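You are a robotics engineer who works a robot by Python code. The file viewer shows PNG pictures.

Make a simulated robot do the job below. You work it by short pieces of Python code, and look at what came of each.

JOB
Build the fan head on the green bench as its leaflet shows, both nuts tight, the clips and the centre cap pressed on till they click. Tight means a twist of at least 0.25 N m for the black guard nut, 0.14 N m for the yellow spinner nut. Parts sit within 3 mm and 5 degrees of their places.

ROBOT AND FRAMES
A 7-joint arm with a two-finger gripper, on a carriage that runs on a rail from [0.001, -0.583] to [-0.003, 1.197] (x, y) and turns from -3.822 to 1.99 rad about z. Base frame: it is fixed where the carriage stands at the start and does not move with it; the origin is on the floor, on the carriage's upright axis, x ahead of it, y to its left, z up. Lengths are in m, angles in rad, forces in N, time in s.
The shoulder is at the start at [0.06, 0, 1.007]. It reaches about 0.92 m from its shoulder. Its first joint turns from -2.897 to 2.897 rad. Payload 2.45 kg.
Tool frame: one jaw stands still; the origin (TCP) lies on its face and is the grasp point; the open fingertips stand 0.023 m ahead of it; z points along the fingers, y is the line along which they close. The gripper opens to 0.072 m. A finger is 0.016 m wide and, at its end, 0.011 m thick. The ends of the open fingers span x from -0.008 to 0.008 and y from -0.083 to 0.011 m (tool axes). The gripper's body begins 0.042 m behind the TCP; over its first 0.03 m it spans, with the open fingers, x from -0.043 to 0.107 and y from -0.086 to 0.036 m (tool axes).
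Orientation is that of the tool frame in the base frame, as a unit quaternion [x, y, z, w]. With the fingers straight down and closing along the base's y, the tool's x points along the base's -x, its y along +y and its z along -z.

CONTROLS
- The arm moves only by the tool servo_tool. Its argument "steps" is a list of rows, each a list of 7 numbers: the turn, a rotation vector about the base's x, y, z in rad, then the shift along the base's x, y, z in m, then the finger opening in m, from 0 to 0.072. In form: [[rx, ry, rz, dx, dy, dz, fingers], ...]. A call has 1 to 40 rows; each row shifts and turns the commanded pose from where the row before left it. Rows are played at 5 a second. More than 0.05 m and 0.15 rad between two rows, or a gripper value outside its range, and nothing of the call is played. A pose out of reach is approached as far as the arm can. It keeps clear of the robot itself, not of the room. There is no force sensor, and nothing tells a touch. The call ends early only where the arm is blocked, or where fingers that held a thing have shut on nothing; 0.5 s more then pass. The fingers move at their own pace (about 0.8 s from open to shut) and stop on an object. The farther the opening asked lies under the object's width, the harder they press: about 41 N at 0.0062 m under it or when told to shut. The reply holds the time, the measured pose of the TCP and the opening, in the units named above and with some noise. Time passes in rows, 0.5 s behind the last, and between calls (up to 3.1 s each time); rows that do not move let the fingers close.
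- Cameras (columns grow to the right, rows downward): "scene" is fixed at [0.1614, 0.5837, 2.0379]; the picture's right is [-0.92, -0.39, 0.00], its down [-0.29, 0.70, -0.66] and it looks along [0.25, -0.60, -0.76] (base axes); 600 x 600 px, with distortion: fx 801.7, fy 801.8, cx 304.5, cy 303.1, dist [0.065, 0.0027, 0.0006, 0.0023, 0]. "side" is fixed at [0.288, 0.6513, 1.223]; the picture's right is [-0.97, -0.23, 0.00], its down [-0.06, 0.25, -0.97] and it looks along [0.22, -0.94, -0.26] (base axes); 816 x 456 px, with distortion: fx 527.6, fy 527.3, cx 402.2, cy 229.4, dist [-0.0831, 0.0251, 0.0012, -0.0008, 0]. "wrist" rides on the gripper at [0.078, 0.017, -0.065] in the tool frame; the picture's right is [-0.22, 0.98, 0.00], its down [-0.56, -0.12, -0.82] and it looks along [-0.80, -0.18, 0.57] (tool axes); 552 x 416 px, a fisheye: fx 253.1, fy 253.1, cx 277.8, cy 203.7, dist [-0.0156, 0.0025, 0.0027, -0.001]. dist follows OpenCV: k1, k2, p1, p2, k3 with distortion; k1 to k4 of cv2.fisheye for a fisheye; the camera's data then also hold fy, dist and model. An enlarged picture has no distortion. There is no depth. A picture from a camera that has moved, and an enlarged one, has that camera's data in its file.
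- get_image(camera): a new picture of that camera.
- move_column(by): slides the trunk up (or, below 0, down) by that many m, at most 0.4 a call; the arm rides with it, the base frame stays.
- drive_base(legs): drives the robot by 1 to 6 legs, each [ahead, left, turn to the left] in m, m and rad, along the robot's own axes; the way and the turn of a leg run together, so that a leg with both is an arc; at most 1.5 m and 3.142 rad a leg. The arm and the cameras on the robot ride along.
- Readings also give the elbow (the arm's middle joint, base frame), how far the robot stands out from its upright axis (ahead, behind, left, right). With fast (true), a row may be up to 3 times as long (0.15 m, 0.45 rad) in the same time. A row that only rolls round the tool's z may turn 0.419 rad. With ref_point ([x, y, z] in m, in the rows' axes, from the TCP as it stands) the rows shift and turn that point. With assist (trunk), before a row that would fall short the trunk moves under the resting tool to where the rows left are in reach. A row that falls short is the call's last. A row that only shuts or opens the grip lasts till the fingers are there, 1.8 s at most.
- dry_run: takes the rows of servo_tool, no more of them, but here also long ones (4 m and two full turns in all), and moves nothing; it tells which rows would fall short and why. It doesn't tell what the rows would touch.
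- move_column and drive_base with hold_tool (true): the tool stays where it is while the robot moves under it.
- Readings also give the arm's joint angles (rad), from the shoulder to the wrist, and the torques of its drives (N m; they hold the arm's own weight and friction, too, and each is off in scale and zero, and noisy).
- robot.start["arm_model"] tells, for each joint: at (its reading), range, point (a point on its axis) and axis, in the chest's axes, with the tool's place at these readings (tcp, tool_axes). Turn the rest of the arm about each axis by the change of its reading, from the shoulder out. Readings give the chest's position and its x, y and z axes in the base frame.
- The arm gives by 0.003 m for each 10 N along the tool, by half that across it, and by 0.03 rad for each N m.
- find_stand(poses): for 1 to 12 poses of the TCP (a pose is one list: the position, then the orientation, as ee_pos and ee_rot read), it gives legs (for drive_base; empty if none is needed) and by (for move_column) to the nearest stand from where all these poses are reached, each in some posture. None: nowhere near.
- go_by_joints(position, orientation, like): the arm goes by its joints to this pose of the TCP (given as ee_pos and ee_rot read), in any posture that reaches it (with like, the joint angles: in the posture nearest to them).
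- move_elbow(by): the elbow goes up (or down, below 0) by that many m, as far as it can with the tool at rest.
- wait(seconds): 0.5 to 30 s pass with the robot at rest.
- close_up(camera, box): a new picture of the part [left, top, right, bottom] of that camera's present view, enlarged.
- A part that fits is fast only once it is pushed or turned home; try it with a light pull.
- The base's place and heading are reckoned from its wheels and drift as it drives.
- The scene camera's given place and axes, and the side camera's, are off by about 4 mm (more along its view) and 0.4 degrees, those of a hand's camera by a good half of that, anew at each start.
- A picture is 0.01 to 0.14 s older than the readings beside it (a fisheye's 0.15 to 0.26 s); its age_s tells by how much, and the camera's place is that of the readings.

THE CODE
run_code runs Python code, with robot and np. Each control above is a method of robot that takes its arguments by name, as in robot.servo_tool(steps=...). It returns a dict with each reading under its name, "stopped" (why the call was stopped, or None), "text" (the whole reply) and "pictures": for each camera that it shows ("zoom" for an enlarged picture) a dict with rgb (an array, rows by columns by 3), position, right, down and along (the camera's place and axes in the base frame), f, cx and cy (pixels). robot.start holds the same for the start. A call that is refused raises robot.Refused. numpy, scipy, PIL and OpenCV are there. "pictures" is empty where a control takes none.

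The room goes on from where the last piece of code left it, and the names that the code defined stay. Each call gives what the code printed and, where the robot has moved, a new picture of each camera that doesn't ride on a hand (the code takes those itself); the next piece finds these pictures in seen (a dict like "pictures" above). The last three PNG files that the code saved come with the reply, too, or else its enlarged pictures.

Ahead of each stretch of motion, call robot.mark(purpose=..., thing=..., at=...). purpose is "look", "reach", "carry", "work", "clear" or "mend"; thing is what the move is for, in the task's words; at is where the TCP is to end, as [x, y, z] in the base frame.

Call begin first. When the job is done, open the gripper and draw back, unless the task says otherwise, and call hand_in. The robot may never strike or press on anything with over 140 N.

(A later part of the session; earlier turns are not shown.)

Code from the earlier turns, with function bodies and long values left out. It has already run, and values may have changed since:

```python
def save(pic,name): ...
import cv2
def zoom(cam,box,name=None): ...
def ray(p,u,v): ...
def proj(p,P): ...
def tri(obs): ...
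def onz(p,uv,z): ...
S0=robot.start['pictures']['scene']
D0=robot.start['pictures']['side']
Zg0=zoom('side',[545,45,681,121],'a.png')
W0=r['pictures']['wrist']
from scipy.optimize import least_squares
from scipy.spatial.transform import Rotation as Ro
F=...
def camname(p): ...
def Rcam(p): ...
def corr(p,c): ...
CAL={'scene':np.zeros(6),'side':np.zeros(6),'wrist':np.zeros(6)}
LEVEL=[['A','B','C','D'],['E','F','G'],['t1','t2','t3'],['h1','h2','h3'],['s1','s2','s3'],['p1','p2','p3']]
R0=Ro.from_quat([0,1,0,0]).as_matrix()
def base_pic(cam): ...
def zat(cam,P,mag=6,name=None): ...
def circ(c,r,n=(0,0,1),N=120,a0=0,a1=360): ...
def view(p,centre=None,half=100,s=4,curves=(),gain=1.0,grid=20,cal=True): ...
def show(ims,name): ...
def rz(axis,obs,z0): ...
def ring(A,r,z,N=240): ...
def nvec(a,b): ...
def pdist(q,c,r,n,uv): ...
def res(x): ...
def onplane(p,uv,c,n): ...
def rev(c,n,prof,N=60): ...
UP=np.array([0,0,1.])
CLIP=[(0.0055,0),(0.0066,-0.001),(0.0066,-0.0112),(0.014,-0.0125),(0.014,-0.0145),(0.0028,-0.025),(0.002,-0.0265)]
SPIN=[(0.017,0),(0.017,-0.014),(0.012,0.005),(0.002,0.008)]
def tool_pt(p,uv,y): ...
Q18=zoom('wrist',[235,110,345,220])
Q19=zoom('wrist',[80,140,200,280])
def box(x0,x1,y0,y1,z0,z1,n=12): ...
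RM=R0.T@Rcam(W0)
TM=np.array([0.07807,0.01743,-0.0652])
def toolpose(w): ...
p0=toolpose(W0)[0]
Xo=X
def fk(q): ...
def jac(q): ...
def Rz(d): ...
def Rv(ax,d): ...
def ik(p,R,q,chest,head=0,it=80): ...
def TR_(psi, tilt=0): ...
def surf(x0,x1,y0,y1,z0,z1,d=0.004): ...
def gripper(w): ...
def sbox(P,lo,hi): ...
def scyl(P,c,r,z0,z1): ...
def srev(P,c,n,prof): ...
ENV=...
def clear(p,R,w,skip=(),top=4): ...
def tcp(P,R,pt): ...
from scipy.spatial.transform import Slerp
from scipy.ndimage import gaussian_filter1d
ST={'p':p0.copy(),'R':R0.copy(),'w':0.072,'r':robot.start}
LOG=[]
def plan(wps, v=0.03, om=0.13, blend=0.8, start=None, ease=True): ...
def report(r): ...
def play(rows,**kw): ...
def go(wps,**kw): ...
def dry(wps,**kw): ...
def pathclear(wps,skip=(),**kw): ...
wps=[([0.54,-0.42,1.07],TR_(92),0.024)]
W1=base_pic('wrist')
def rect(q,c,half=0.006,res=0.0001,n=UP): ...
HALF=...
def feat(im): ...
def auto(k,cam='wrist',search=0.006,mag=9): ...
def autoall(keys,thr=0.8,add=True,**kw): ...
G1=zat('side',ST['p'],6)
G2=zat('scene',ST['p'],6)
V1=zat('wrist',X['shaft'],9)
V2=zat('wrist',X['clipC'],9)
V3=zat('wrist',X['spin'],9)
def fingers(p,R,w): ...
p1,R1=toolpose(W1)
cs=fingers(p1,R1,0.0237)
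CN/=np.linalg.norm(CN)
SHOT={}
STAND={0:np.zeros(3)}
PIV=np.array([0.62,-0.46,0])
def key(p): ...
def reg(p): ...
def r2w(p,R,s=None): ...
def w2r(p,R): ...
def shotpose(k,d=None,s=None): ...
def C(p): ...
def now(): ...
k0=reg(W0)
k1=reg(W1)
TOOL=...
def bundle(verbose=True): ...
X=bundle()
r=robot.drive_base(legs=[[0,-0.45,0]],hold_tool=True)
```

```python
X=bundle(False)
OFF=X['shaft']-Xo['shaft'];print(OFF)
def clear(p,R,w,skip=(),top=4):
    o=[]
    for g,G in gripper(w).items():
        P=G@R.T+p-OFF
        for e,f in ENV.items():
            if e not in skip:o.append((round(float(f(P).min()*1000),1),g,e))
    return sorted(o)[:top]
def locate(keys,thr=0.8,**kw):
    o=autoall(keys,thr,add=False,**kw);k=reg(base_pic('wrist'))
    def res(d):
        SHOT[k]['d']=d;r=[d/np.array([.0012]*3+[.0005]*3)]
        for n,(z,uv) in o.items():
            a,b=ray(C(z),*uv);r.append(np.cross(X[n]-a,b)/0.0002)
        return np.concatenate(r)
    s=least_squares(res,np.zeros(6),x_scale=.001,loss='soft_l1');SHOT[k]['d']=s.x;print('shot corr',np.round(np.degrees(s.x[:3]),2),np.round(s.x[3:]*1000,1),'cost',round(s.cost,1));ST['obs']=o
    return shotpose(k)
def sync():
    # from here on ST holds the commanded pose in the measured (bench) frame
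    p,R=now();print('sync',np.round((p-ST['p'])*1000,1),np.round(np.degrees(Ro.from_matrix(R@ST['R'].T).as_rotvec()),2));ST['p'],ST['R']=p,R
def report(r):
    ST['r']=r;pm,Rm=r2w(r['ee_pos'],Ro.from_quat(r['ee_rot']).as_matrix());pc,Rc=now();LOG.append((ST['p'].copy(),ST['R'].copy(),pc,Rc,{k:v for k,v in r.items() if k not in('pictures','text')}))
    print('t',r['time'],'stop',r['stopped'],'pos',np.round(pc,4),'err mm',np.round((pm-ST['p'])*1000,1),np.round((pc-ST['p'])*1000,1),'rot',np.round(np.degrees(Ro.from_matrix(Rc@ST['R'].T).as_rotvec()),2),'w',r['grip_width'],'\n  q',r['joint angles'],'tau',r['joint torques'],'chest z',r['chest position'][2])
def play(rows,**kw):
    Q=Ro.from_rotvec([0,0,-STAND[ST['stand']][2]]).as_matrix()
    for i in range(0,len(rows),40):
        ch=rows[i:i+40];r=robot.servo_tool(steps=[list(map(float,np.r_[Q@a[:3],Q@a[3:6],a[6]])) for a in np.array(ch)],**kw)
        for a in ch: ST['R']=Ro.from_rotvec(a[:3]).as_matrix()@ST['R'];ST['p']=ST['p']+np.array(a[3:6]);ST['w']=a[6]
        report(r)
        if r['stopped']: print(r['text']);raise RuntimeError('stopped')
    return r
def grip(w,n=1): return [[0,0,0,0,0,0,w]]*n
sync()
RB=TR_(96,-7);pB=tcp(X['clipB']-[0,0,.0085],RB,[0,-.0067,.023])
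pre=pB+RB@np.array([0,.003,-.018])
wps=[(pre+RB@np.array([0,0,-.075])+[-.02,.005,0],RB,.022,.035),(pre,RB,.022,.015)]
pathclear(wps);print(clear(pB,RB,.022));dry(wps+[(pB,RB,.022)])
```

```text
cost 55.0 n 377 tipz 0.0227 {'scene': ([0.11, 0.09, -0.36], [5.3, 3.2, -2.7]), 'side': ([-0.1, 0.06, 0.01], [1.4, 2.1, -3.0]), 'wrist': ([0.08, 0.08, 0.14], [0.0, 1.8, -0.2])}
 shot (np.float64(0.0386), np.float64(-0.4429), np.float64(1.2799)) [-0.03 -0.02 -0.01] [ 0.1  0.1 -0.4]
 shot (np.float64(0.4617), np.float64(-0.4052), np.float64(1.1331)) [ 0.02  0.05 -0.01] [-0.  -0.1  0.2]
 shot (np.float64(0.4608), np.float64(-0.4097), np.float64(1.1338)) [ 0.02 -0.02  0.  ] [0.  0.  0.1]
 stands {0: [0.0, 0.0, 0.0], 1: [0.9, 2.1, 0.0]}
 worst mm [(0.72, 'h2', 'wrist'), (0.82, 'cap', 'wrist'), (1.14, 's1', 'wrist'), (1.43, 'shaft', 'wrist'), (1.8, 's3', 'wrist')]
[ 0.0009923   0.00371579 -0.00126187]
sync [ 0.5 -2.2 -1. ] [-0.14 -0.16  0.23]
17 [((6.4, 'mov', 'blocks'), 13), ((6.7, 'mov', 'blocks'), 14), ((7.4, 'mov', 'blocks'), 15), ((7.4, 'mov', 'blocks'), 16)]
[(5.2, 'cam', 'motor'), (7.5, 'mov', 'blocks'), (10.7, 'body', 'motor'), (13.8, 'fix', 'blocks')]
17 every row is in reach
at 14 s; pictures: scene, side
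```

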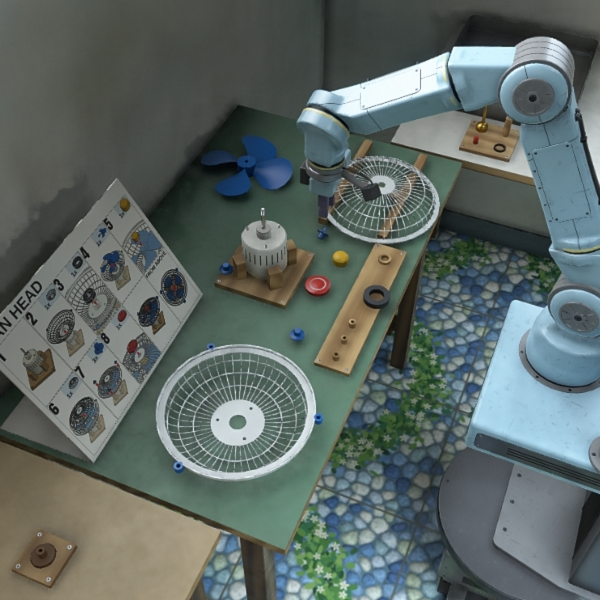

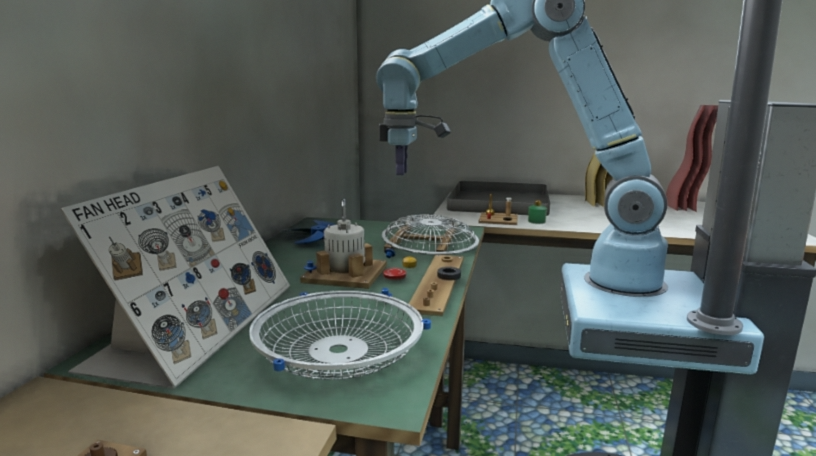

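```python
RB=TR_(94,-7);pB=tcp(X['clipB']-[0,0,.0085],RB,[0,-.0067,.023])
pre=pB+RB@np.array([0,.003,-.02])
wps=[(pre+RB@np.array([0,0,-.08])+[-.02,.012,0],RB,.0205,.035),(pre,RB,.0205,.015)]
robot.mark(purpose='reach',thing='blue clip on the motor base',at=pB.tolist())
go(wps)
p,R=locate(['F','G','s1','h1','h2'])
def look(P,cs=(),half=(90,90),s=3.2,name='a.png',gain=1.4,wmag=5,whalf=276,cams=('side','scene','wrist')):
    ims=[];zs={}
    for c in cams:
        try: z=zs[c]=zat(c,P,wmag if c=='wrist' else 6)
        except robot.Refused as e: print(e);continue
        ims.append(view(z,P,whalf,half[1]*s/whalf,cs,gain=gain,grid=50) if c=='wrist' else view(z,P,half,s,cs,gain=gain))
    show(ims,name);return zs
zs=look(X['clipB']+[0,0,.004],fingers(p,R,.02)+[np.vstack(rev(X['clipB'],UP,CLIP))],half=(70,90))
cs=[box(.07,.107,0,.036,-.095,-.052)@R.T+p,box(-.0225,.0225,-.086,.03,-.078,-.042,25)@R.T+p,box(-.043,-.02,-.025,.025,-.086,-.046)@R.T+p]
look(p+R@[.03,0,-.05],cs,half=(250,220),s=1.4,name='b.png',cams=('side','scene'))
```

```text
t 17.3 stop None pos [ 0.7538 -0.3967  0.8744] err mm [-1.3  2.3  0.1] [ 0.4  2.2 -0.3] rot [0.01 0.04 0.04] w 0.0206 
  q [-0.026, 1.22, 0.18, 0.649, -0.677, 1.684, -0.443] tau [0.05, -37.76, 1.1, -5.08, -0.07, -0.07, 0.06] chest z 1.007
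G 0.93 [0.4 2.8] | 
shot corr [-0.01  0.    0.  ] [-0.2 -3.  -0.1] cost 5.3
at 17 s; pictures: scene, side, a.png, b.png
```

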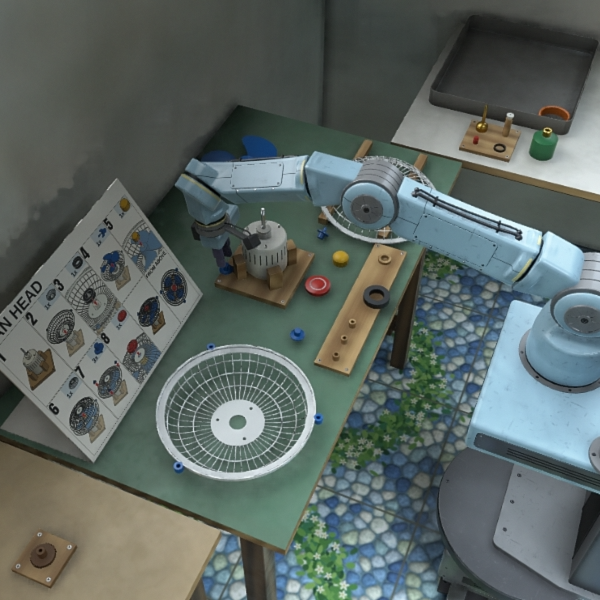

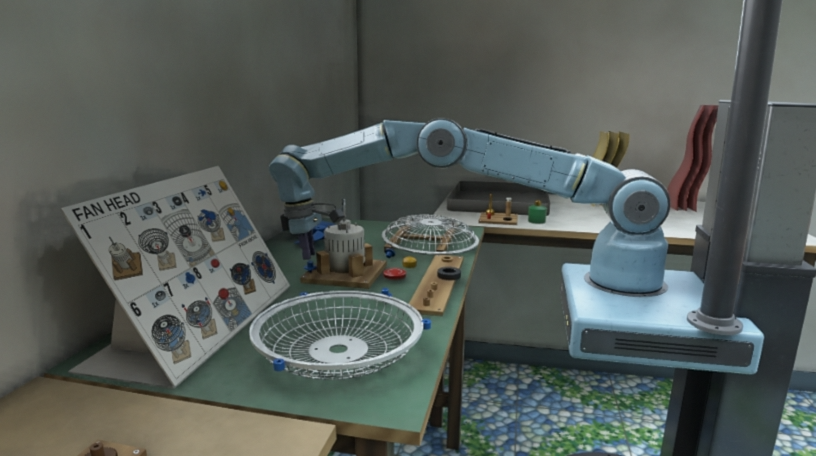

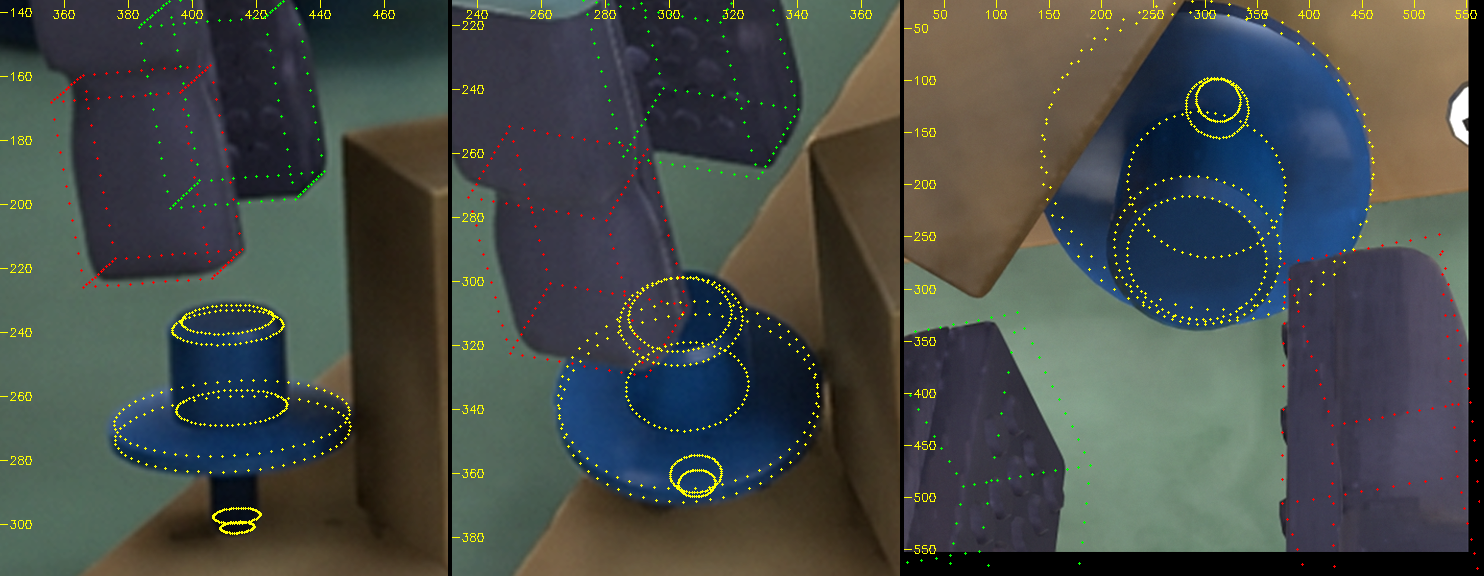

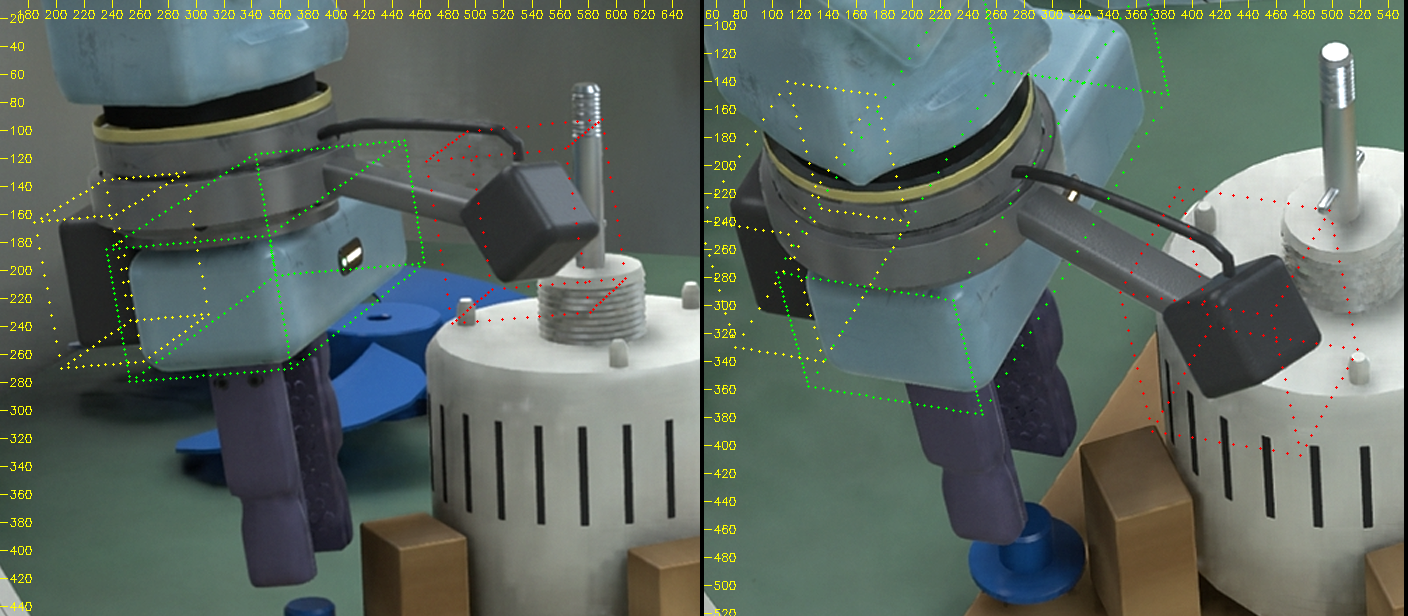

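```python
print({k:ST['r'][k] for k in ('robot x, y, heading','chest position','chest axes')})
k=reg(base_pic('wrist'));ST['stand']=2;STAND[2]=np.array([0.0007,-0.0006,0]);SHOT[k]['stand']=2;SHOT[k]['d']=np.zeros(6)
p,R=locate(['G']);F['G'].append(ST['obs']['G']);F['clipB'].append((zs['wrist'],(291,271)))
TOOL+=[(zs['side'],(435.5,196.5),k,[.008,-.0208,0],.0002),(zs['scene'],(331,264.5),k,[.008,-.0208,0],.0003)]
X=bundle();sync()
CLIP=[(0.006,0),(0.007,-0.001),(0.007,-0.0112),(0.0141,-0.0125),(0.0141,-0.0145),(0.0028,-0.025),(0.002,-0.0266)]
def gripper(w):
    return {'fix':np.vstack([surf(-.008,.008,0,.011,0,.023,.002),surf(-.0095,.0095,0,.014,-.042,0)]),'mov':np.vstack([surf(-.008,.008,-w-.011,-w,0,.023,.002),surf(-.0095,.0095,-w-.014,-w,-.042,0)]),
    'body':surf(-.0225,.0225,-.086,.028,-.078,-.042),'box':surf(-.043,-.02,-.04,.01,-.086,-.046),'cam':np.vstack([surf(.072,.107,.004,.036,-.088,-.055),surf(.036,.075,0,.025,-.095,-.07)]),
    'wrist':np.vstack([circ([0,0,z],.037 if z>-.14 else .046,N=40) for z in np.arange(-.22,-.077,.005)])}
pB=tcp(X['clipB']-[0,0,.009],RB,[0,-.0074,.023]);print(RB.T@(pB-ST['p']))
rows=plan([(pB+RB@[0,.0018,-.004],RB,.0205,.008),(pB,RB,.0205,.003)],blend=.5)[0]
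play(rows+grip(.0205,1)+grip(.0095,2))
p,R=now()
zs=look(X['clipB']-[0,0,.006],fingers(p,R,.014)+[np.vstack(rev(X['clipB'],UP,CLIP))],half=(70,90))
```

```text
{'robot x, y, heading': [0.0004, -0.4498, 0.007], 'chest position': [0.0012, -0.4546, 1.007], 'chest axes': [[1.0, 0.0015, -0.0001], [-0.0015, 1.0, 0.0], [0.0001, 0.0, 1.0]]}
G 0.93 [0.2 0.2] | 
shot corr [-0.01  0.    0.  ] [-0.1 -0.4 -0. ] cost 0.4
cost 59.0 n 398 tipz 0.0227 {'scene': ([0.12, 0.1, -0.36], [5.0, 3.4, -2.8]), 'side': ([-0.1, 0.05, 0.0], [1.4, 2.1, -3.3]), 'wrist': ([0.09, 0.07, 0.13], [0.2, 1.9, -0.2])}
 shot (np.float64(0.0386), np.float64(-0.4429), np.float64(1.2799)) [-0.04 -0.02 -0.01] [ 0.   0.1 -0.4]
 shot (np.float64(0.4617), np.float64(-0.4052), np.float64(1.1331)) [ 0.01  0.07 -0.01] [ 0.  -0.1  0.2]
 shot (np.float64(0.4608), np.float64(-0.4097), np.float64(1.1338)) [ 0.02 -0.02  0.  ] [0.  0.  0.1]
 shot (np.float64(0.6824), np.float64(-0.3863), np.float64(0.9487)) [ 0.01 -0.01 -0.  ] [-0.   0.   0.1]
 stands {0: [0.0, 0.0, 0.0], 1: [0.9, 2.0, 0.1], 2: [-0.5, 0.5, -13.3]}
{'A': [0.4857, -0.2794, 0.8099], 'B': [0.4298, -0.2796, 0.8098], 'C': [0.4873, -0.6156, 0.8099], 'D': [0.4312, -0.6158, 0.8099], 'E': [0.61, -0.5289, 0.8138], 'F': [0.6095, -0.3853, 0.8138], 'G': [0.7535, -0.3847, 0.8137], 'shaft': [0.6815, -0.457, 0.9792], 't1': [0.4583, -0.3838, 0.8231], 't2': [0.458, -0.3398, 0.8231], 't3': [0.4579, -0.2958, 0.8231], 'cap': [0.5616, -0.4553, 0.8169], 'h1': [0.606, -0.0879, 0.8023], 'h2': [0.5608, -0.1333, 0.8023], 'h3': [0.544, -0.0713, 0.8023], 's1': [0.6743, -0.2011, 0.8497], 's2': [0.4289, -0.1371, 0.8499], 's3': [0.6076, 0.0435, 0.8498], 'blade': [0.8604, -0.7372, 0.8311], 'front': [0.5295, -0.7481, 0.8635], 'p1': [0.7188, -0.4575, 0.9163], 'p2': [0.6631, -0.4895, 0.9163], 'p3':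 [0.6626, -0.4249, 0.9163], 'nut': [0.4383, -0.4689, 0.8238], 'clipA': [0.548, -0.3186, 0.826], 'clipB': [0.7489, -0.4092, 0.8401], 'holder': [0.4591, -0.5795, 0.8176], 'spin': [0.5472, -0.5484, 0.814], 'clipC': [0.6128, -0.5914, 0.8057], 'clipCp': [0.6086, -0.6142, 0.8186]}
 worst mm [(0.72, 'p3', 'wrist'), (0.81, 'cap', 'wrist'), (1.16, 's1', 'wrist'), (1.48, 'shaft', 'wrist'), (1.76, 's3', 'wrist')]
sync [-0.2 -1.2 -0.2] [ 0.02  0.03 -0.73]
[-0.00035348 -0.00137282  0.02066001]
t 19.9 stop None pos [ 0.7502 -0.4027  0.8531] err mm [-0.2 -0.2  0.4] [-1.  -1.2 -0.9] rot [ 0.03  0.05 -0.2 ] w 0.0127 
  q [-0.019, 1.234, 0.185, 0.681, -0.663, 1.623, -0.422] tau [0.24, -37.73, 0.36, -5.7, -0.1, 0.04, 0.01] chest z 1.007
at 20 s; pictures: scene, side, a.png
```

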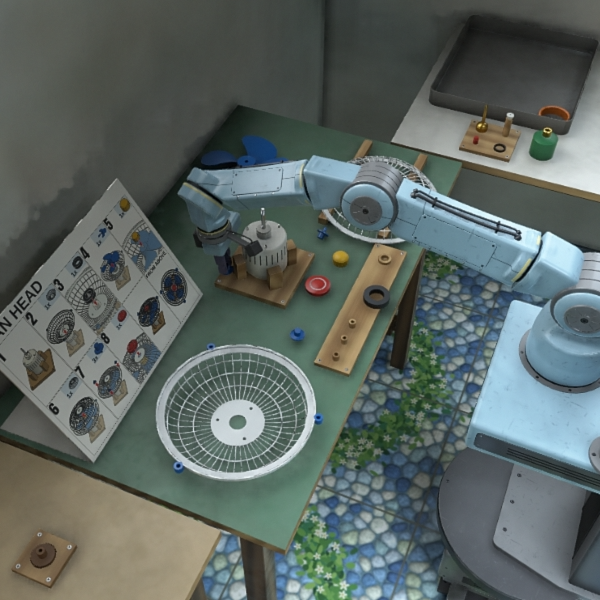

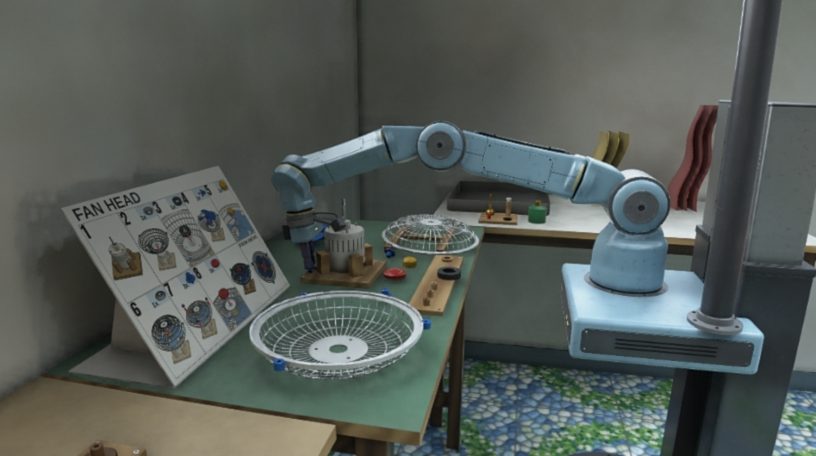

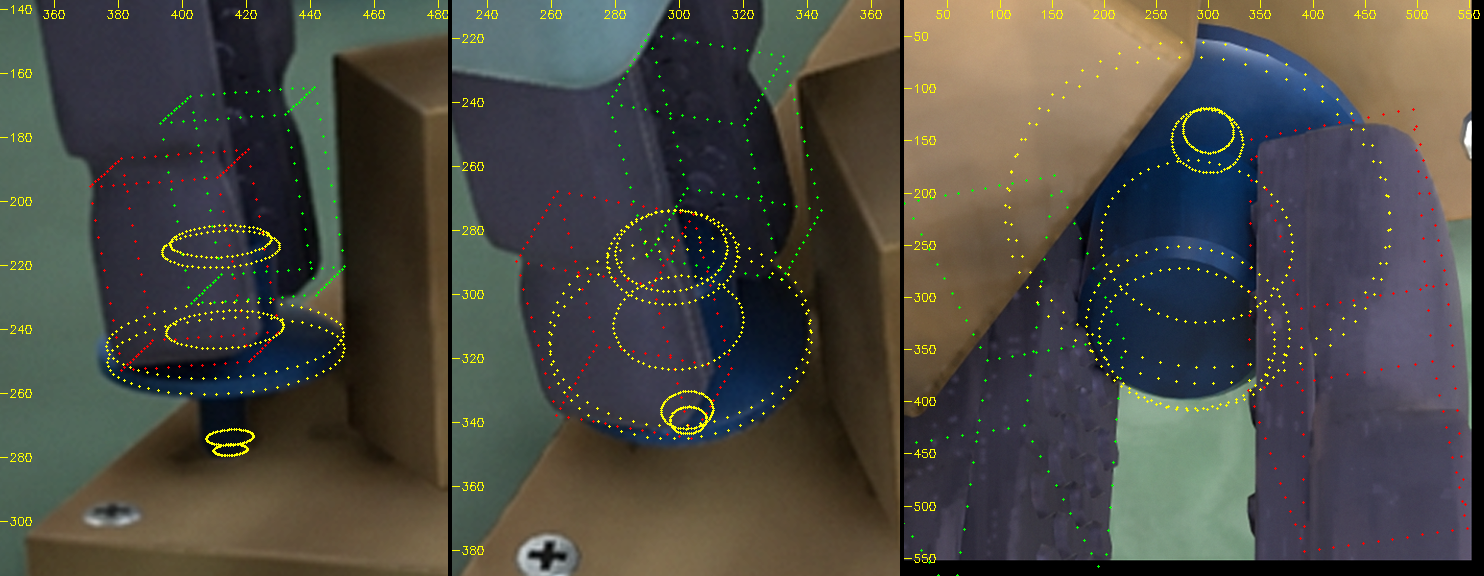

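```python
for k,S in SHOT.items():
    if S['stand']==2:S['stand']=1
del STAND[2];ST['stand']=1
import inspect
SIG=np.array([.0025]*3+[.0008]*3)
def bundle(verbose=True):
    names=list(F);cn=['scene','side','wrist']
    sk=list(dict.fromkeys([reg(p) for k in names for p,uv in F[k] if camname(p)=='wrist']+[t[2] for t in TOOL]));sn=[s for s in STAND if s]
    X0=np.array([X[k] if k in X else tri([(C(p),uv) for p,uv in F[k]])[0] for k in names])
    def ob(p,uv):
        n=camname(p);d=Rcam(p).T@ray(p,*uv)[1];return (reg(p) if n=='wrist' else n),d/np.linalg.norm(d)
    pre=[(i,*ob(p,uv),p['f']) for i,k in enumerate(names) for p,uv in F[k]];prt=[(*ob(p,uv),k,np.array(t),s) for p,uv,k,t,s in TOOL]
    a=19;b=a+6*len(sk);c_=b+3*len(sn);FIX={'scene':(np.array(S0['position']),Rcam(S0)),'side':(np.array(D0['position']),Rcam(D0))}
    I=np.array([o[0] for o in pre]);Dd=np.array([o[2] for o in pre]);ff=np.array([o[3] for o in pre]);ck=['scene','side']+sk;CI=np.array([ck.index(o[1]) for o in pre])
    def res(x):
        c=x[:18].reshape(3,6);sd=x[a:b].reshape(-1,6);st={0:np.zeros(3),**dict(zip(sn,x[b:c_].reshape(-1,3)))};Xs=x[c_:].reshape(-1,3)
        r=[(c/(np.array([.006,.006,.006,.004,.004,.007])*np.array([[1],[1],[.6]]))).ravel(),[(x[18]-.0227)/.0004],(sd/SIG).ravel(),(x[b:c_].reshape(-1,3)/[.01,.01,.005]).ravel()]
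        Rc=Ro.from_rotvec(c[:,:3]).as_matrix();cam={};tp={}
        for i,n in enumerate(cn[:2]): o,R=FIX[n];cam[n]=(o+R@c[i,3:],R@Rc[i])
        for k,d in zip(sk,sd):
            t,R=tp[k]=shotpose(k,d,st[SHOT[k]['stand']]);cam[k]=(t+R@TM+R@RM@c[2,3:],R@RM@Rc[2])
        O=np.array([cam[k][0] for k in ck])[CI];RR=np.array([cam[k][1] for k in ck])[CI]
        v=np.einsum('nji,nj->ni',RR,Xs[I]-O);L=np.linalg.norm(v,axis=1);r.append(((v/L[:,None]-Dd)/np.hypot(.6/ff,.00012/L)[:,None]).ravel())
        for n,d,k,t,s in prt:
            v=cam[n][1].T@(tp[k][0]+tp[k][1]@(t+[0,0,x[18]])-cam[n][0]);r.append((v-d*np.linalg.norm(v))/s)
        for g in LEVEL:
            zs=np.array([Xs[names.index(k),2] for k in g]);r.append((zs-zs.mean())/0.00015)
        return np.concatenate(r)
    x0=np.r_[np.concatenate([CAL[n] for n in cn]),.0227,np.concatenate([SHOT[k]['d'] for k in sk]),np.ravel([STAND[s] for s in sn]),X0.ravel()]
    s=least_squares(res,x0,loss='soft_l1',x_scale=0.001,f_scale=2,max_nfev=30)
    for i,n in enumerate(cn): CAL[n]=s.x[6*i:6*i+6]
    for k,d in zip(sk,s.x[a:b].reshape(-1,6)): SHOT[k]['d']=d
    for k,d in zip(sn,s.x[b:c_].reshape(-1,3)): STAND[k]=d
    Xn=dict(zip(names,s.x[c_:].reshape(-1,3)))
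    print('cost',round(s.cost,1),'n',len(s.fun),'tipz',round(s.x[18],4),{n:(np.round(np.degrees(c[:3]),2).tolist(),np.round(c[3:]*1000,1).tolist()) for n,c in CAL.items()})
    for k in sk[-4:]: print(' shot',np.round(np.degrees(SHOT[k]['d'][:3]),2),np.round(SHOT[k]['d'][3:]*1000,1))
    print(' stands',{k:np.round(v*1000,1).tolist() for k,v in STAND.items()},'shaft',np.round(Xn['shaft'],4))
    if verbose: print({k:np.round(v,4).tolist() for k,v in Xn.items()})
    return Xn
def locate(keys,thr=0.8,extra=(),**kw):
    o=autoall(keys,thr,add=False,**kw);k=reg(base_pic('wrist'))
    def res(d):
        SHOT[k]['d']=d;p,R=shotpose(k);r=[d/SIG,(p-ST['p'])/.0008,Ro.from_matrix(R@ST['R'].T).as_rotvec()/.003]
        for P,z,uv in [(X[n],z,uv) for n,(z,uv) in o.items()]+list(extra):
            a,b=ray(C(z),*uv);r.append(np.cross(P-a,b)/0.00015)
        return np.concatenate(r)
    s=least_squares(res,np.zeros(6),x_scale=.001,loss='soft_l1',f_scale=3);SHOT[k]['d']=s.x;ST['obs']=o;p,R=shotpose(k)
    print('shot corr',np.round(np.degrees(s.x[:3]),2),np.round(s.x[3:]*1000,1),'vs cmd',np.round((p-ST['p'])*1000,1),np.round(np.degrees(Ro.from_matrix(R@ST['R'].T).as_rotvec()),2),'cost',round(s.cost,1))
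    return p,R
def keep():
    for n,o in ST['obs'].items(): F[n].append(o)
X=bundle(False);OFF=X['shaft']-Xo['shaft']
ST['R']=Rz(0.6)@ST['R']
RB=ST['R'].copy();hold=np.array([0.0008,-.0066,.0142]);holdn=RB.T@UP
hov=tcp(X['t1']+[0,0,.0266+.008],RB,hold)
up=ST['p']+RB@[0,0,-.06]
wps=[(up,RB,None,.02),(up+[-.01,.025,.075],RB,None),([.60,-.37,.985],RB,None),(hov+[0,0,.035],RB,None),(hov,RB,None,.015)]
pathclear(wps)
robot.mark(purpose='carry',thing='blue clip, to its holder out of the way of the rear guard',at=(hov-[0,0,.02]).tolist())
go(wps)
p,R=locate(['A','B','C','D','E','F','t2','t3','cap'])
zs=look(X['t1']+[0,0,.012],fingers(p,R,.0127)+[np.vstack(rev(p+R@hold,R@holdn,CLIP)),circ(X['t1'],.0035,N=30)],half=(70,90))
```

```text
cost 56.4 n 395 tipz 0.0227 {'scene': ([0.11, 0.07, -0.35], [5.6, 3.1, -2.3]), 'side': ([-0.11, 0.04, 0.03], [1.6, 1.8, -2.9]), 'wrist': ([0.04, 0.13, 0.13], [0.1, 1.8, -0.1])}
 shot [-0.06 -0.01 -0.06] [ 0.2  0.2 -0.8]
 shot [ 0.01  0.11 -0.05] [ 0.1 -0.2  0.3]
 shot [ 0.06 -0.04  0.12] [0.3 1.2 0.1]
 shot [ 0.01 -0.05 -0.04] [-0.3 -1.2  0.4]
 stands {0: [0.0, 0.0, 0.0], 1: [0.3, 0.3, -2.6]} shaft [ 0.6816 -0.4571  0.9793]
24 [((4.4, 'mov', 'blocks'), 0), ((4.4, 'mov', 'blocks'), 1), ((5.0, 'mov', 'blocks'), 2), ((6.7, 'mov', 'blocks'), 3)]
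t 24.7 stop None pos [ 0.4599 -0.3767  0.8719] err mm [-0.5  0.6 -0.2] [-0.6  0.4  0.1] rot [-0.06  0.01 -0.16] w 0.0127 
  q [-0.005, 0.581, 0.227, 2.117, -0.374, 0.681, 0.122] tau [0.51, -22.61, 0.69, -3.07, 0.07, -0.01, -0.03] chest z 1.0071
A 0.87 [-1.2 -0.6] | B 0.92 [-0.6 -0.6] | C 0.93 [-1.8  2.5] | D 0.87 [-1.4  2.9] | E 0.45 [-2.5  1.7] | F 0.24 [ 2.  -1.7] | t2 0.94 [-1.4 -0.3] | t3 0.94 [-1.2 -1.1] | cap 0.27 [-2.5  1.3] | 
shot corr [-0.07  0.05  0.06] [0.6 0.1 1.3] vs cmd [0.1 0.5 1.3] [-0.13  0.06 -0.1 ] cost 8.4
at 25 s; pictures: scene, side, a.png
```

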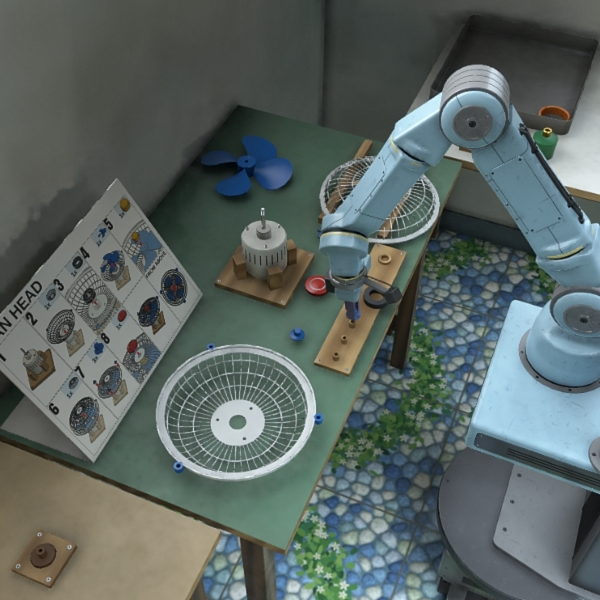

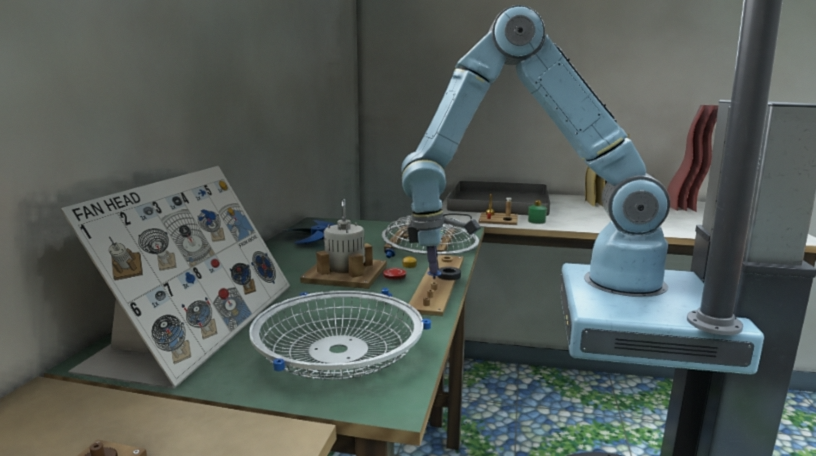

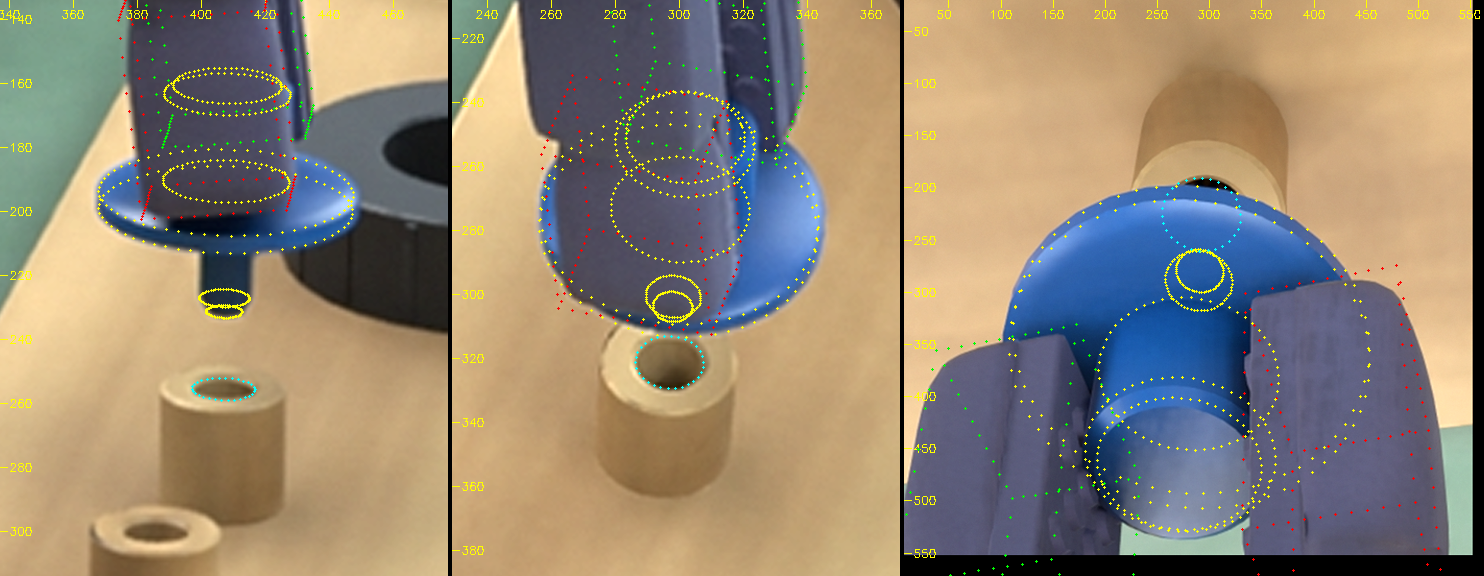

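```python
keep();sync()
tgt=tcp(X['t1']+[0,0,.0145+.001],ST['R'],hold)
go([(tgt+[0,0,.014],None,None,.006),(tgt,None,None,.006)],blend=.5)
robot.mark(purpose='clear',thing='blue clip',at=(tgt+[0,.002,.03]).tolist())
play(grip(.022)+plan([(tgt+[0,.0015,.003],None,.022,.004),(tgt+[0,.003,.025],None,.03,.015)],blend=.4)[0])
RCp=TR_(94);pC=tcp(X['cap']-[0,0,.0105],RCp,[0,-.026,.023])
robot.mark(purpose='reach',thing='red centre cap',at=pC.tolist())
wps=[(pC+[-.01,.004,.06],RCp,.059),(pC+[0,.003,.02],RCp,.059,.02)];pathclear(wps);go(wps)
p,R=locate(['E','F','cap','G'])
CAP=[(0.0166,0),(0.0253,-0.003),(0.0253,-0.0108)]
zs=look(X['cap'],fingers(p,R,.059)+[np.vstack(rev(X['cap'],UP,CAP))],half=(110,120),s=2.2,wmag=2.5)
zs2=look(X['t1'],[np.vstack(rev(X['t1']+[0,0,.0145],UP,CLIP))],half=(70,70),name='b.png',cams=('side','scene'))
```

```text
sync [0.1 0.5 1.3] [-0.13  0.06 -0.1 ]
t 26.2 stop None pos [ 0.46   -0.3768  0.8521] err mm [-0.4  0.8 -1.7] [-0.5  0.3 -0.6] rot [ 0.21 -0.03 -0.04] w 0.0127 
  q [-0.016, 0.628, 0.213, 2.122, -0.37, 0.621, 0.148] tau [1.42, -22.48, -0.61, -2.65, -0.27, 0.18, 0.02] chest z 1.0071
t 27.8 stop None pos [ 0.4595 -0.3735  0.8763] err mm [-0.5 -1.3 -0.5] [-1.   0.6 -1.4] rot [ 0.06 -0.32  0.03] w 0.0296 
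  q [-0.014, 0.572, 0.225, 2.117, -0.372, 0.686, 0.124] tau [0.38, -21.99, 0.98, -3.17, 0.14, 0.17, 0.02] chest z 1.0071
11 [((9.1, 'fix', 'cap'), 10), ((9.5, 'fix', 'cap'), 9), ((13.8, 'fix', 'cap'), 8), ((26.1, 'fix', 'cap'), 7)]
t 30.5 stop None pos [ 0.5597 -0.4264  0.8483] err mm [ 0.9  1.5 -1.7] [-0.3 -0.1 -1.3] rot [0.2  0.02 0.3 ] w 0.0589 
  q [0.103, 0.733, 0.215, 1.868, -0.431, 0.66, 0.037] tau [0.4, -27.37, 0.71, -2.91, -0.01, -0.16, 0.03] chest z 1.0068
E 0.27 [-2.8  5.7] | F 0.59 [-2.   0.7] | cap 0.08 [-3.1  0.2] | G 0.22 [5.9 4.3] | 
shot corr [-0.08 -0.01 -0.12] [0.1 0.  0.6] vs cmd [-0.1 -0.  -0.6] [0.12 0.01 0.18] cost 1.9
at 31 s; pictures: scene, side, a.png, b.png
```

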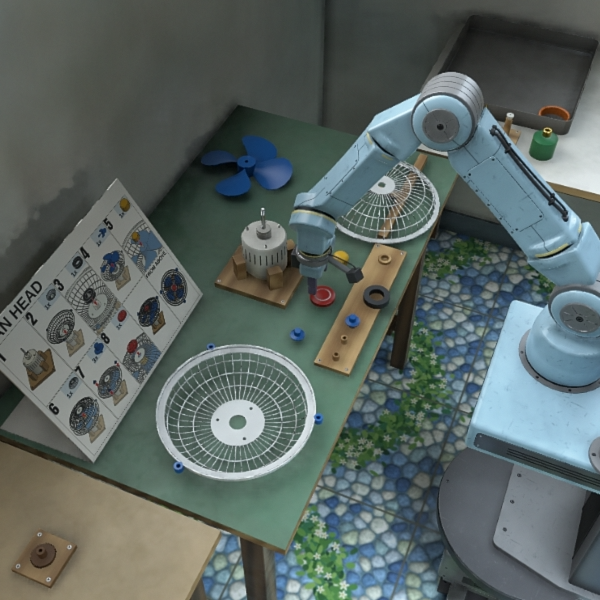

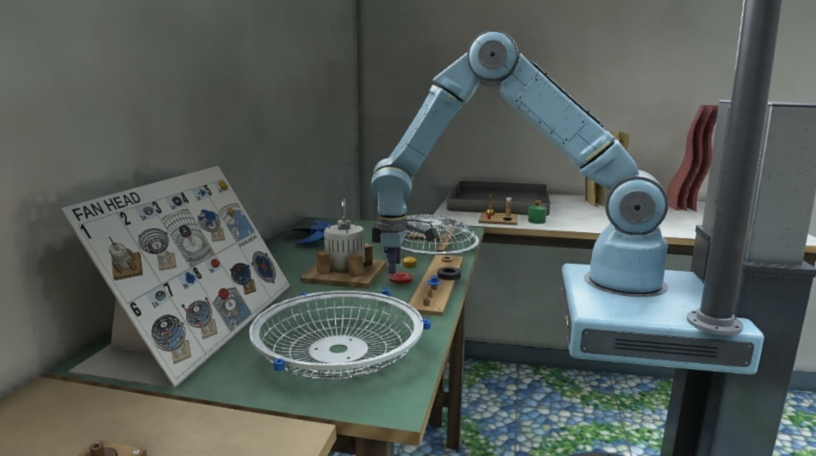

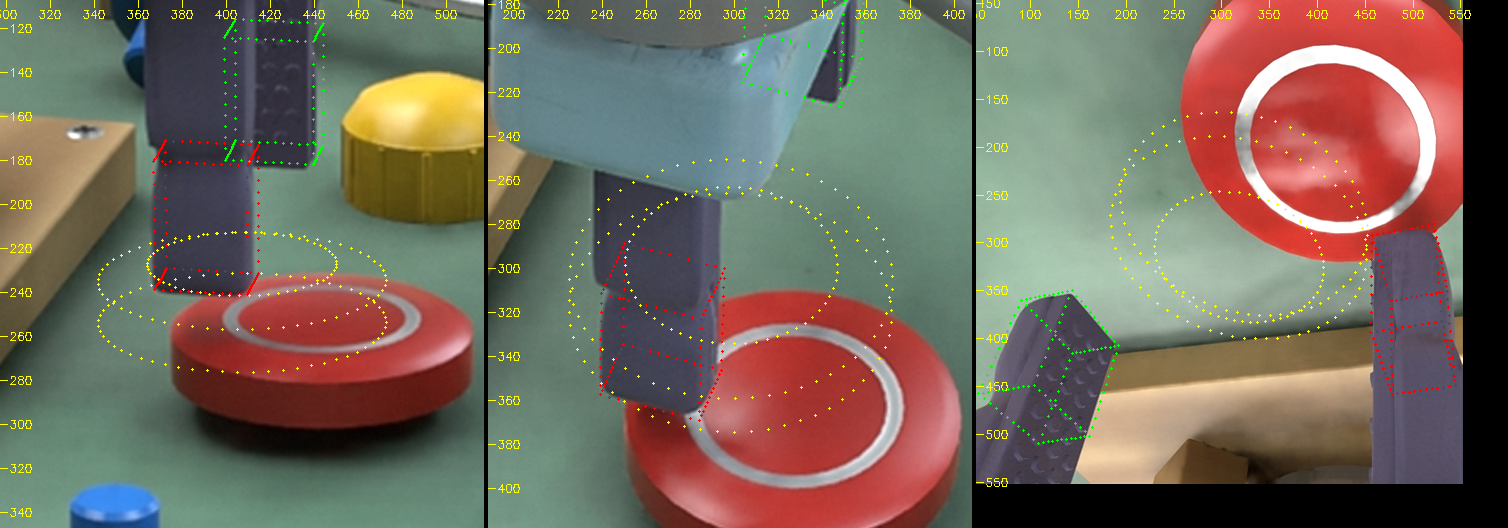

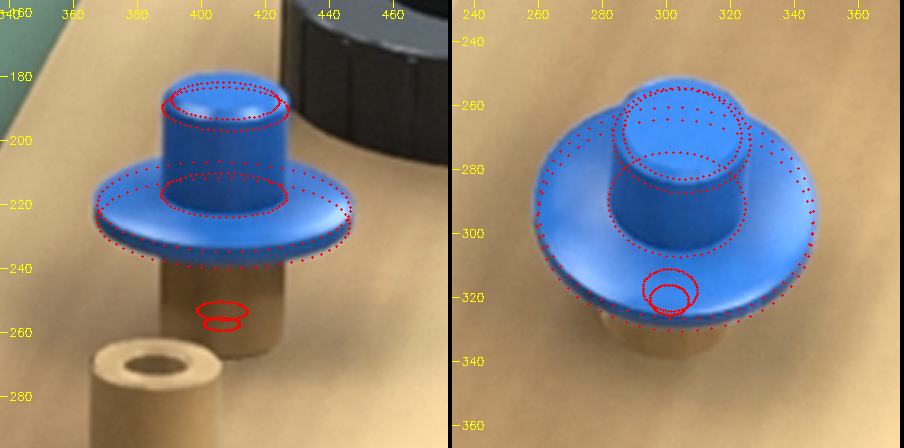

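```python
from scipy.ndimage import map_coordinates
def edges(q,P,T,L=6,sign=0,chan=None,minmag=3):
    # strongest edge across the projected curve (points P, tangents T)
    a=proj(q,P);b=proj(q,P+T*1e-4);t=b-a;t/=np.linalg.norm(t,axis=1)[:,None];n=np.stack([t[:,1],-t[:,0]],1)
    im=cv2.GaussianBlur(q['rgb'].astype(np.float32),(0,0),.8);s=np.arange(-L,L+.01,.25);U=a[:,None]+s[None,:,None]*n[:,None]
    V=np.stack([map_coordinates(im[...,c],[U[...,1],U[...,0]],order=1,mode='nearest') for c in range(3)],-1)
    g=np.linalg.norm(gaussian_filter1d(V,2.5,axis=1,order=1),axis=2)*4;i=g.argmax(1);m=g.max(1);E=U[np.arange(len(P)),i]
    h,w=im.shape[:2];ok=(m>minmag)&(i>1)&(i<len(s)-2)&(a[:,0]>L)&(a[:,0]<w-L)&(a[:,1]>L)&(a[:,1]<h-L)
    return E,n,ok
def fitrev(c,n,specs,tilt=True,Ls=(.0015,.001,.0006),N=90,free=False):
    # specs: (picture, r, h, part) ; part: 'all', 'near', 'far' or (a0,a1) azimuths
    x=np.r_[c,n[0]/n[2],n[1]/n[2],0.];x0=x.copy()
    for Lm in Ls:
        D=[]
        for p,r,h,part in specs:
            q=C(p);nn=nvec(*x[3:5]);cc=x[:3]+nn*h;P=circ(cc,r+x[5],nn,N);rad=(P-cc)/r;T=np.cross(nn,rad);v=q['position']-P;v-=np.outer(v@nn,nn);fa=(rad*v).sum(1)/np.linalg.norm(v,axis=1)
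            az=np.arange(N)*360/N
            m=np.ones(N,bool) if part=='all' else fa>.05 if part=='near' else fa<-.05 if part=='far' else ((az-part[0])%360<=(part[1]-part[0]))
            sc=np.linalg.norm(np.diff(proj(q,P),axis=0),axis=1).max()/(2*np.pi*r/N)
            E,nr,ok=edges(q,P,T,max(2,round(Lm*sc)));m&=ok;D.append((q,r,h,m,E[m],nr[m],sc))
        def res(x):
            nn=nvec(*x[3:5]);o=[((proj(q,circ(x[:3]+nn*h,r+x[5],nn,N)[m])-E)*nr).sum(1)/sc*1e4 for q,r,h,m,E,nr,sc in D if m.any()]
            return np.concatenate(o+[(x[:3]-x0[:3])/.005,(x[3:5]-x0[3:5])/(.1 if tilt else 1e-5),[x[5]/(.001 if free else 1e-6)]])
        s=least_squares(res,x,loss='cauchy',f_scale=1.5,x_scale=[.001]*3+[.01,.01,.001]);x=s.x
    nn=nvec(*x[3:5]);print('fit',np.round(x[:3],4),'tilt deg',np.round(np.degrees(np.arctan(x[3:5])),2),'dr',round(x[5]*1000,2),'median res mm',round(np.median(abs(s.fun))/10,3),'n',len(s.fun))
    return x[:3],nn
z3={c:zat(c,[.547,-.436,.817],3 if c=='wrist' else 6) for c in('side','scene','wrist')}
c0=tri([(C(zs['side']),(443,252)),(C(zs['scene']),(328,362))])[0]
cap,n_=fitrev(c0,UP,[(z3['side'],.0253,-.0108,'near'),(z3['wrist'],.0253,-.003,'far'),(z3['scene'],.0253,-.0108,'near')]+[(z3[c],.0168,0,'all') for c in z3])
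show([view(z3[c],cap,276 if c=='wrist' else 110,.8 if c=='wrist' else 2,rev(cap,n_,CAP)) for c in z3],'a.png')
s_now=robot.get_image(camera='scene')['pictures']['scene']
show(cv2.resize(np.clip(abs(s_now['rgb'].astype(int)-S0['rgb'])*3,0,255).astype(np.uint8),None,fx=1.5,fy=1.5),'b.png')
```

```text
fit [ 0.5416 -0.4319  0.8171] tilt deg [-0.18  0.51] dr 0.0 median res mm 0.17 n 387
at 31 s; pictures: a.png, b.png
```

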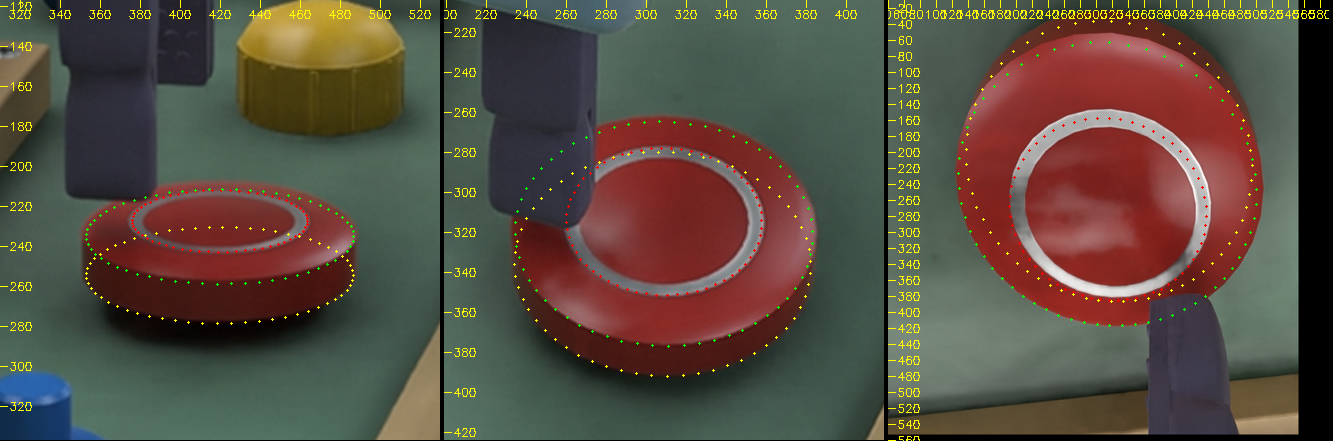

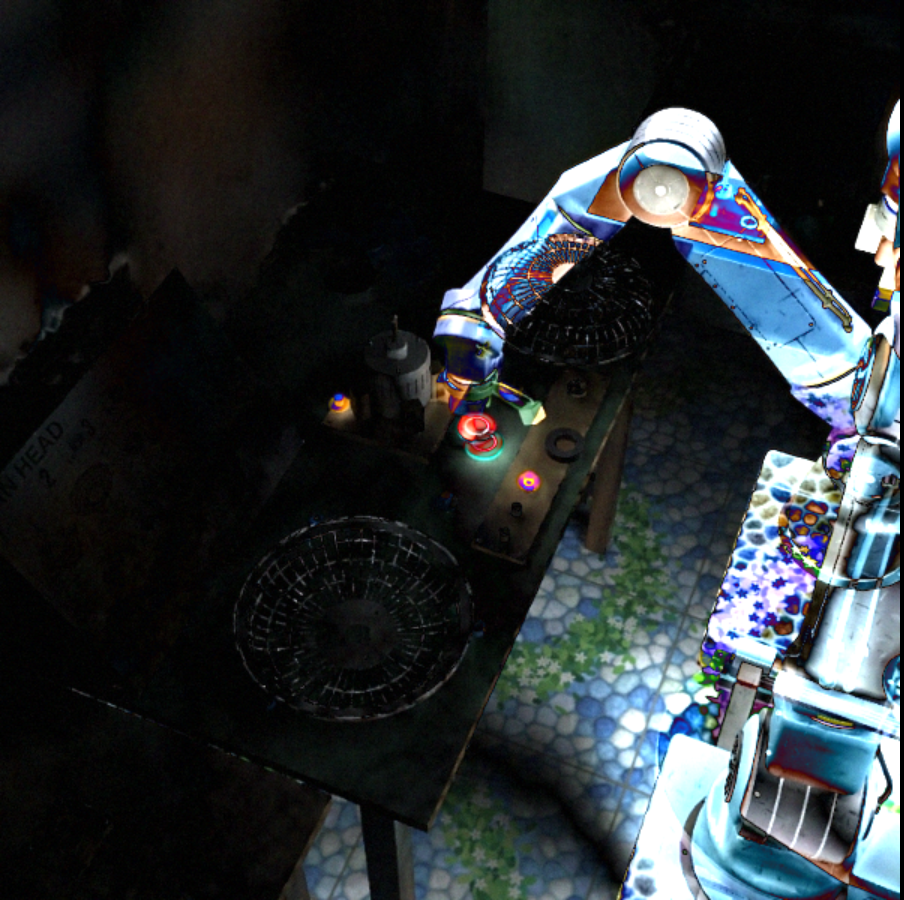

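```python
CAP=[(0.0178,0),(0.026,-0.0025),(0.026,-0.0105)]
cap,n_=fitrev(cap,UP,[(z3['side'],.026,-.0105,'near'),(z3['wrist'],.026,-.0025,'far'),(z3['wrist'],.026,-.0105,'near'),(z3['scene'],.026,-.0105,'near'),(z3['scene'],.026,-.0025,'far')],tilt=False,free=True)
pC=tcp(cap-[0,0,.0100],RCp,[0,-.0263,.023])
robot.mark(purpose='reach',thing='red centre cap',at=pC.tolist())
go([(pC+[0,.003,.021],RCp,.06,.015),(pC+[0,.003,.004],RCp,.06,.008),(pC,RCp,.06,.004)],blend=.5)
zs=look(cap,fingers(*now(),.06)+[np.vstack(rev(cap,UP,CAP))],half=(110,120),s=2.2,wmag=2.5)
```

```text
fit [ 0.5418 -0.4321  0.8171] tilt deg [0. 0.] dr -0.09 median res mm 0.089 n 188
t 32.3 stop None pos [ 0.5391 -0.4057  0.8298] err mm [-1.3  0.5 -0.4] [-0.9  0.2 -0.3] rot [0.12 0.06 0.27] w 0.0589 
  q [0.044, 0.742, 0.192, 1.939, -0.417, 0.562, 0.124] tau [0.43, -26.09, 0.98, -3.57, 0.04, -0.03, 0.04] chest z 1.0068
at 32 s; pictures: scene, side, a.png
```

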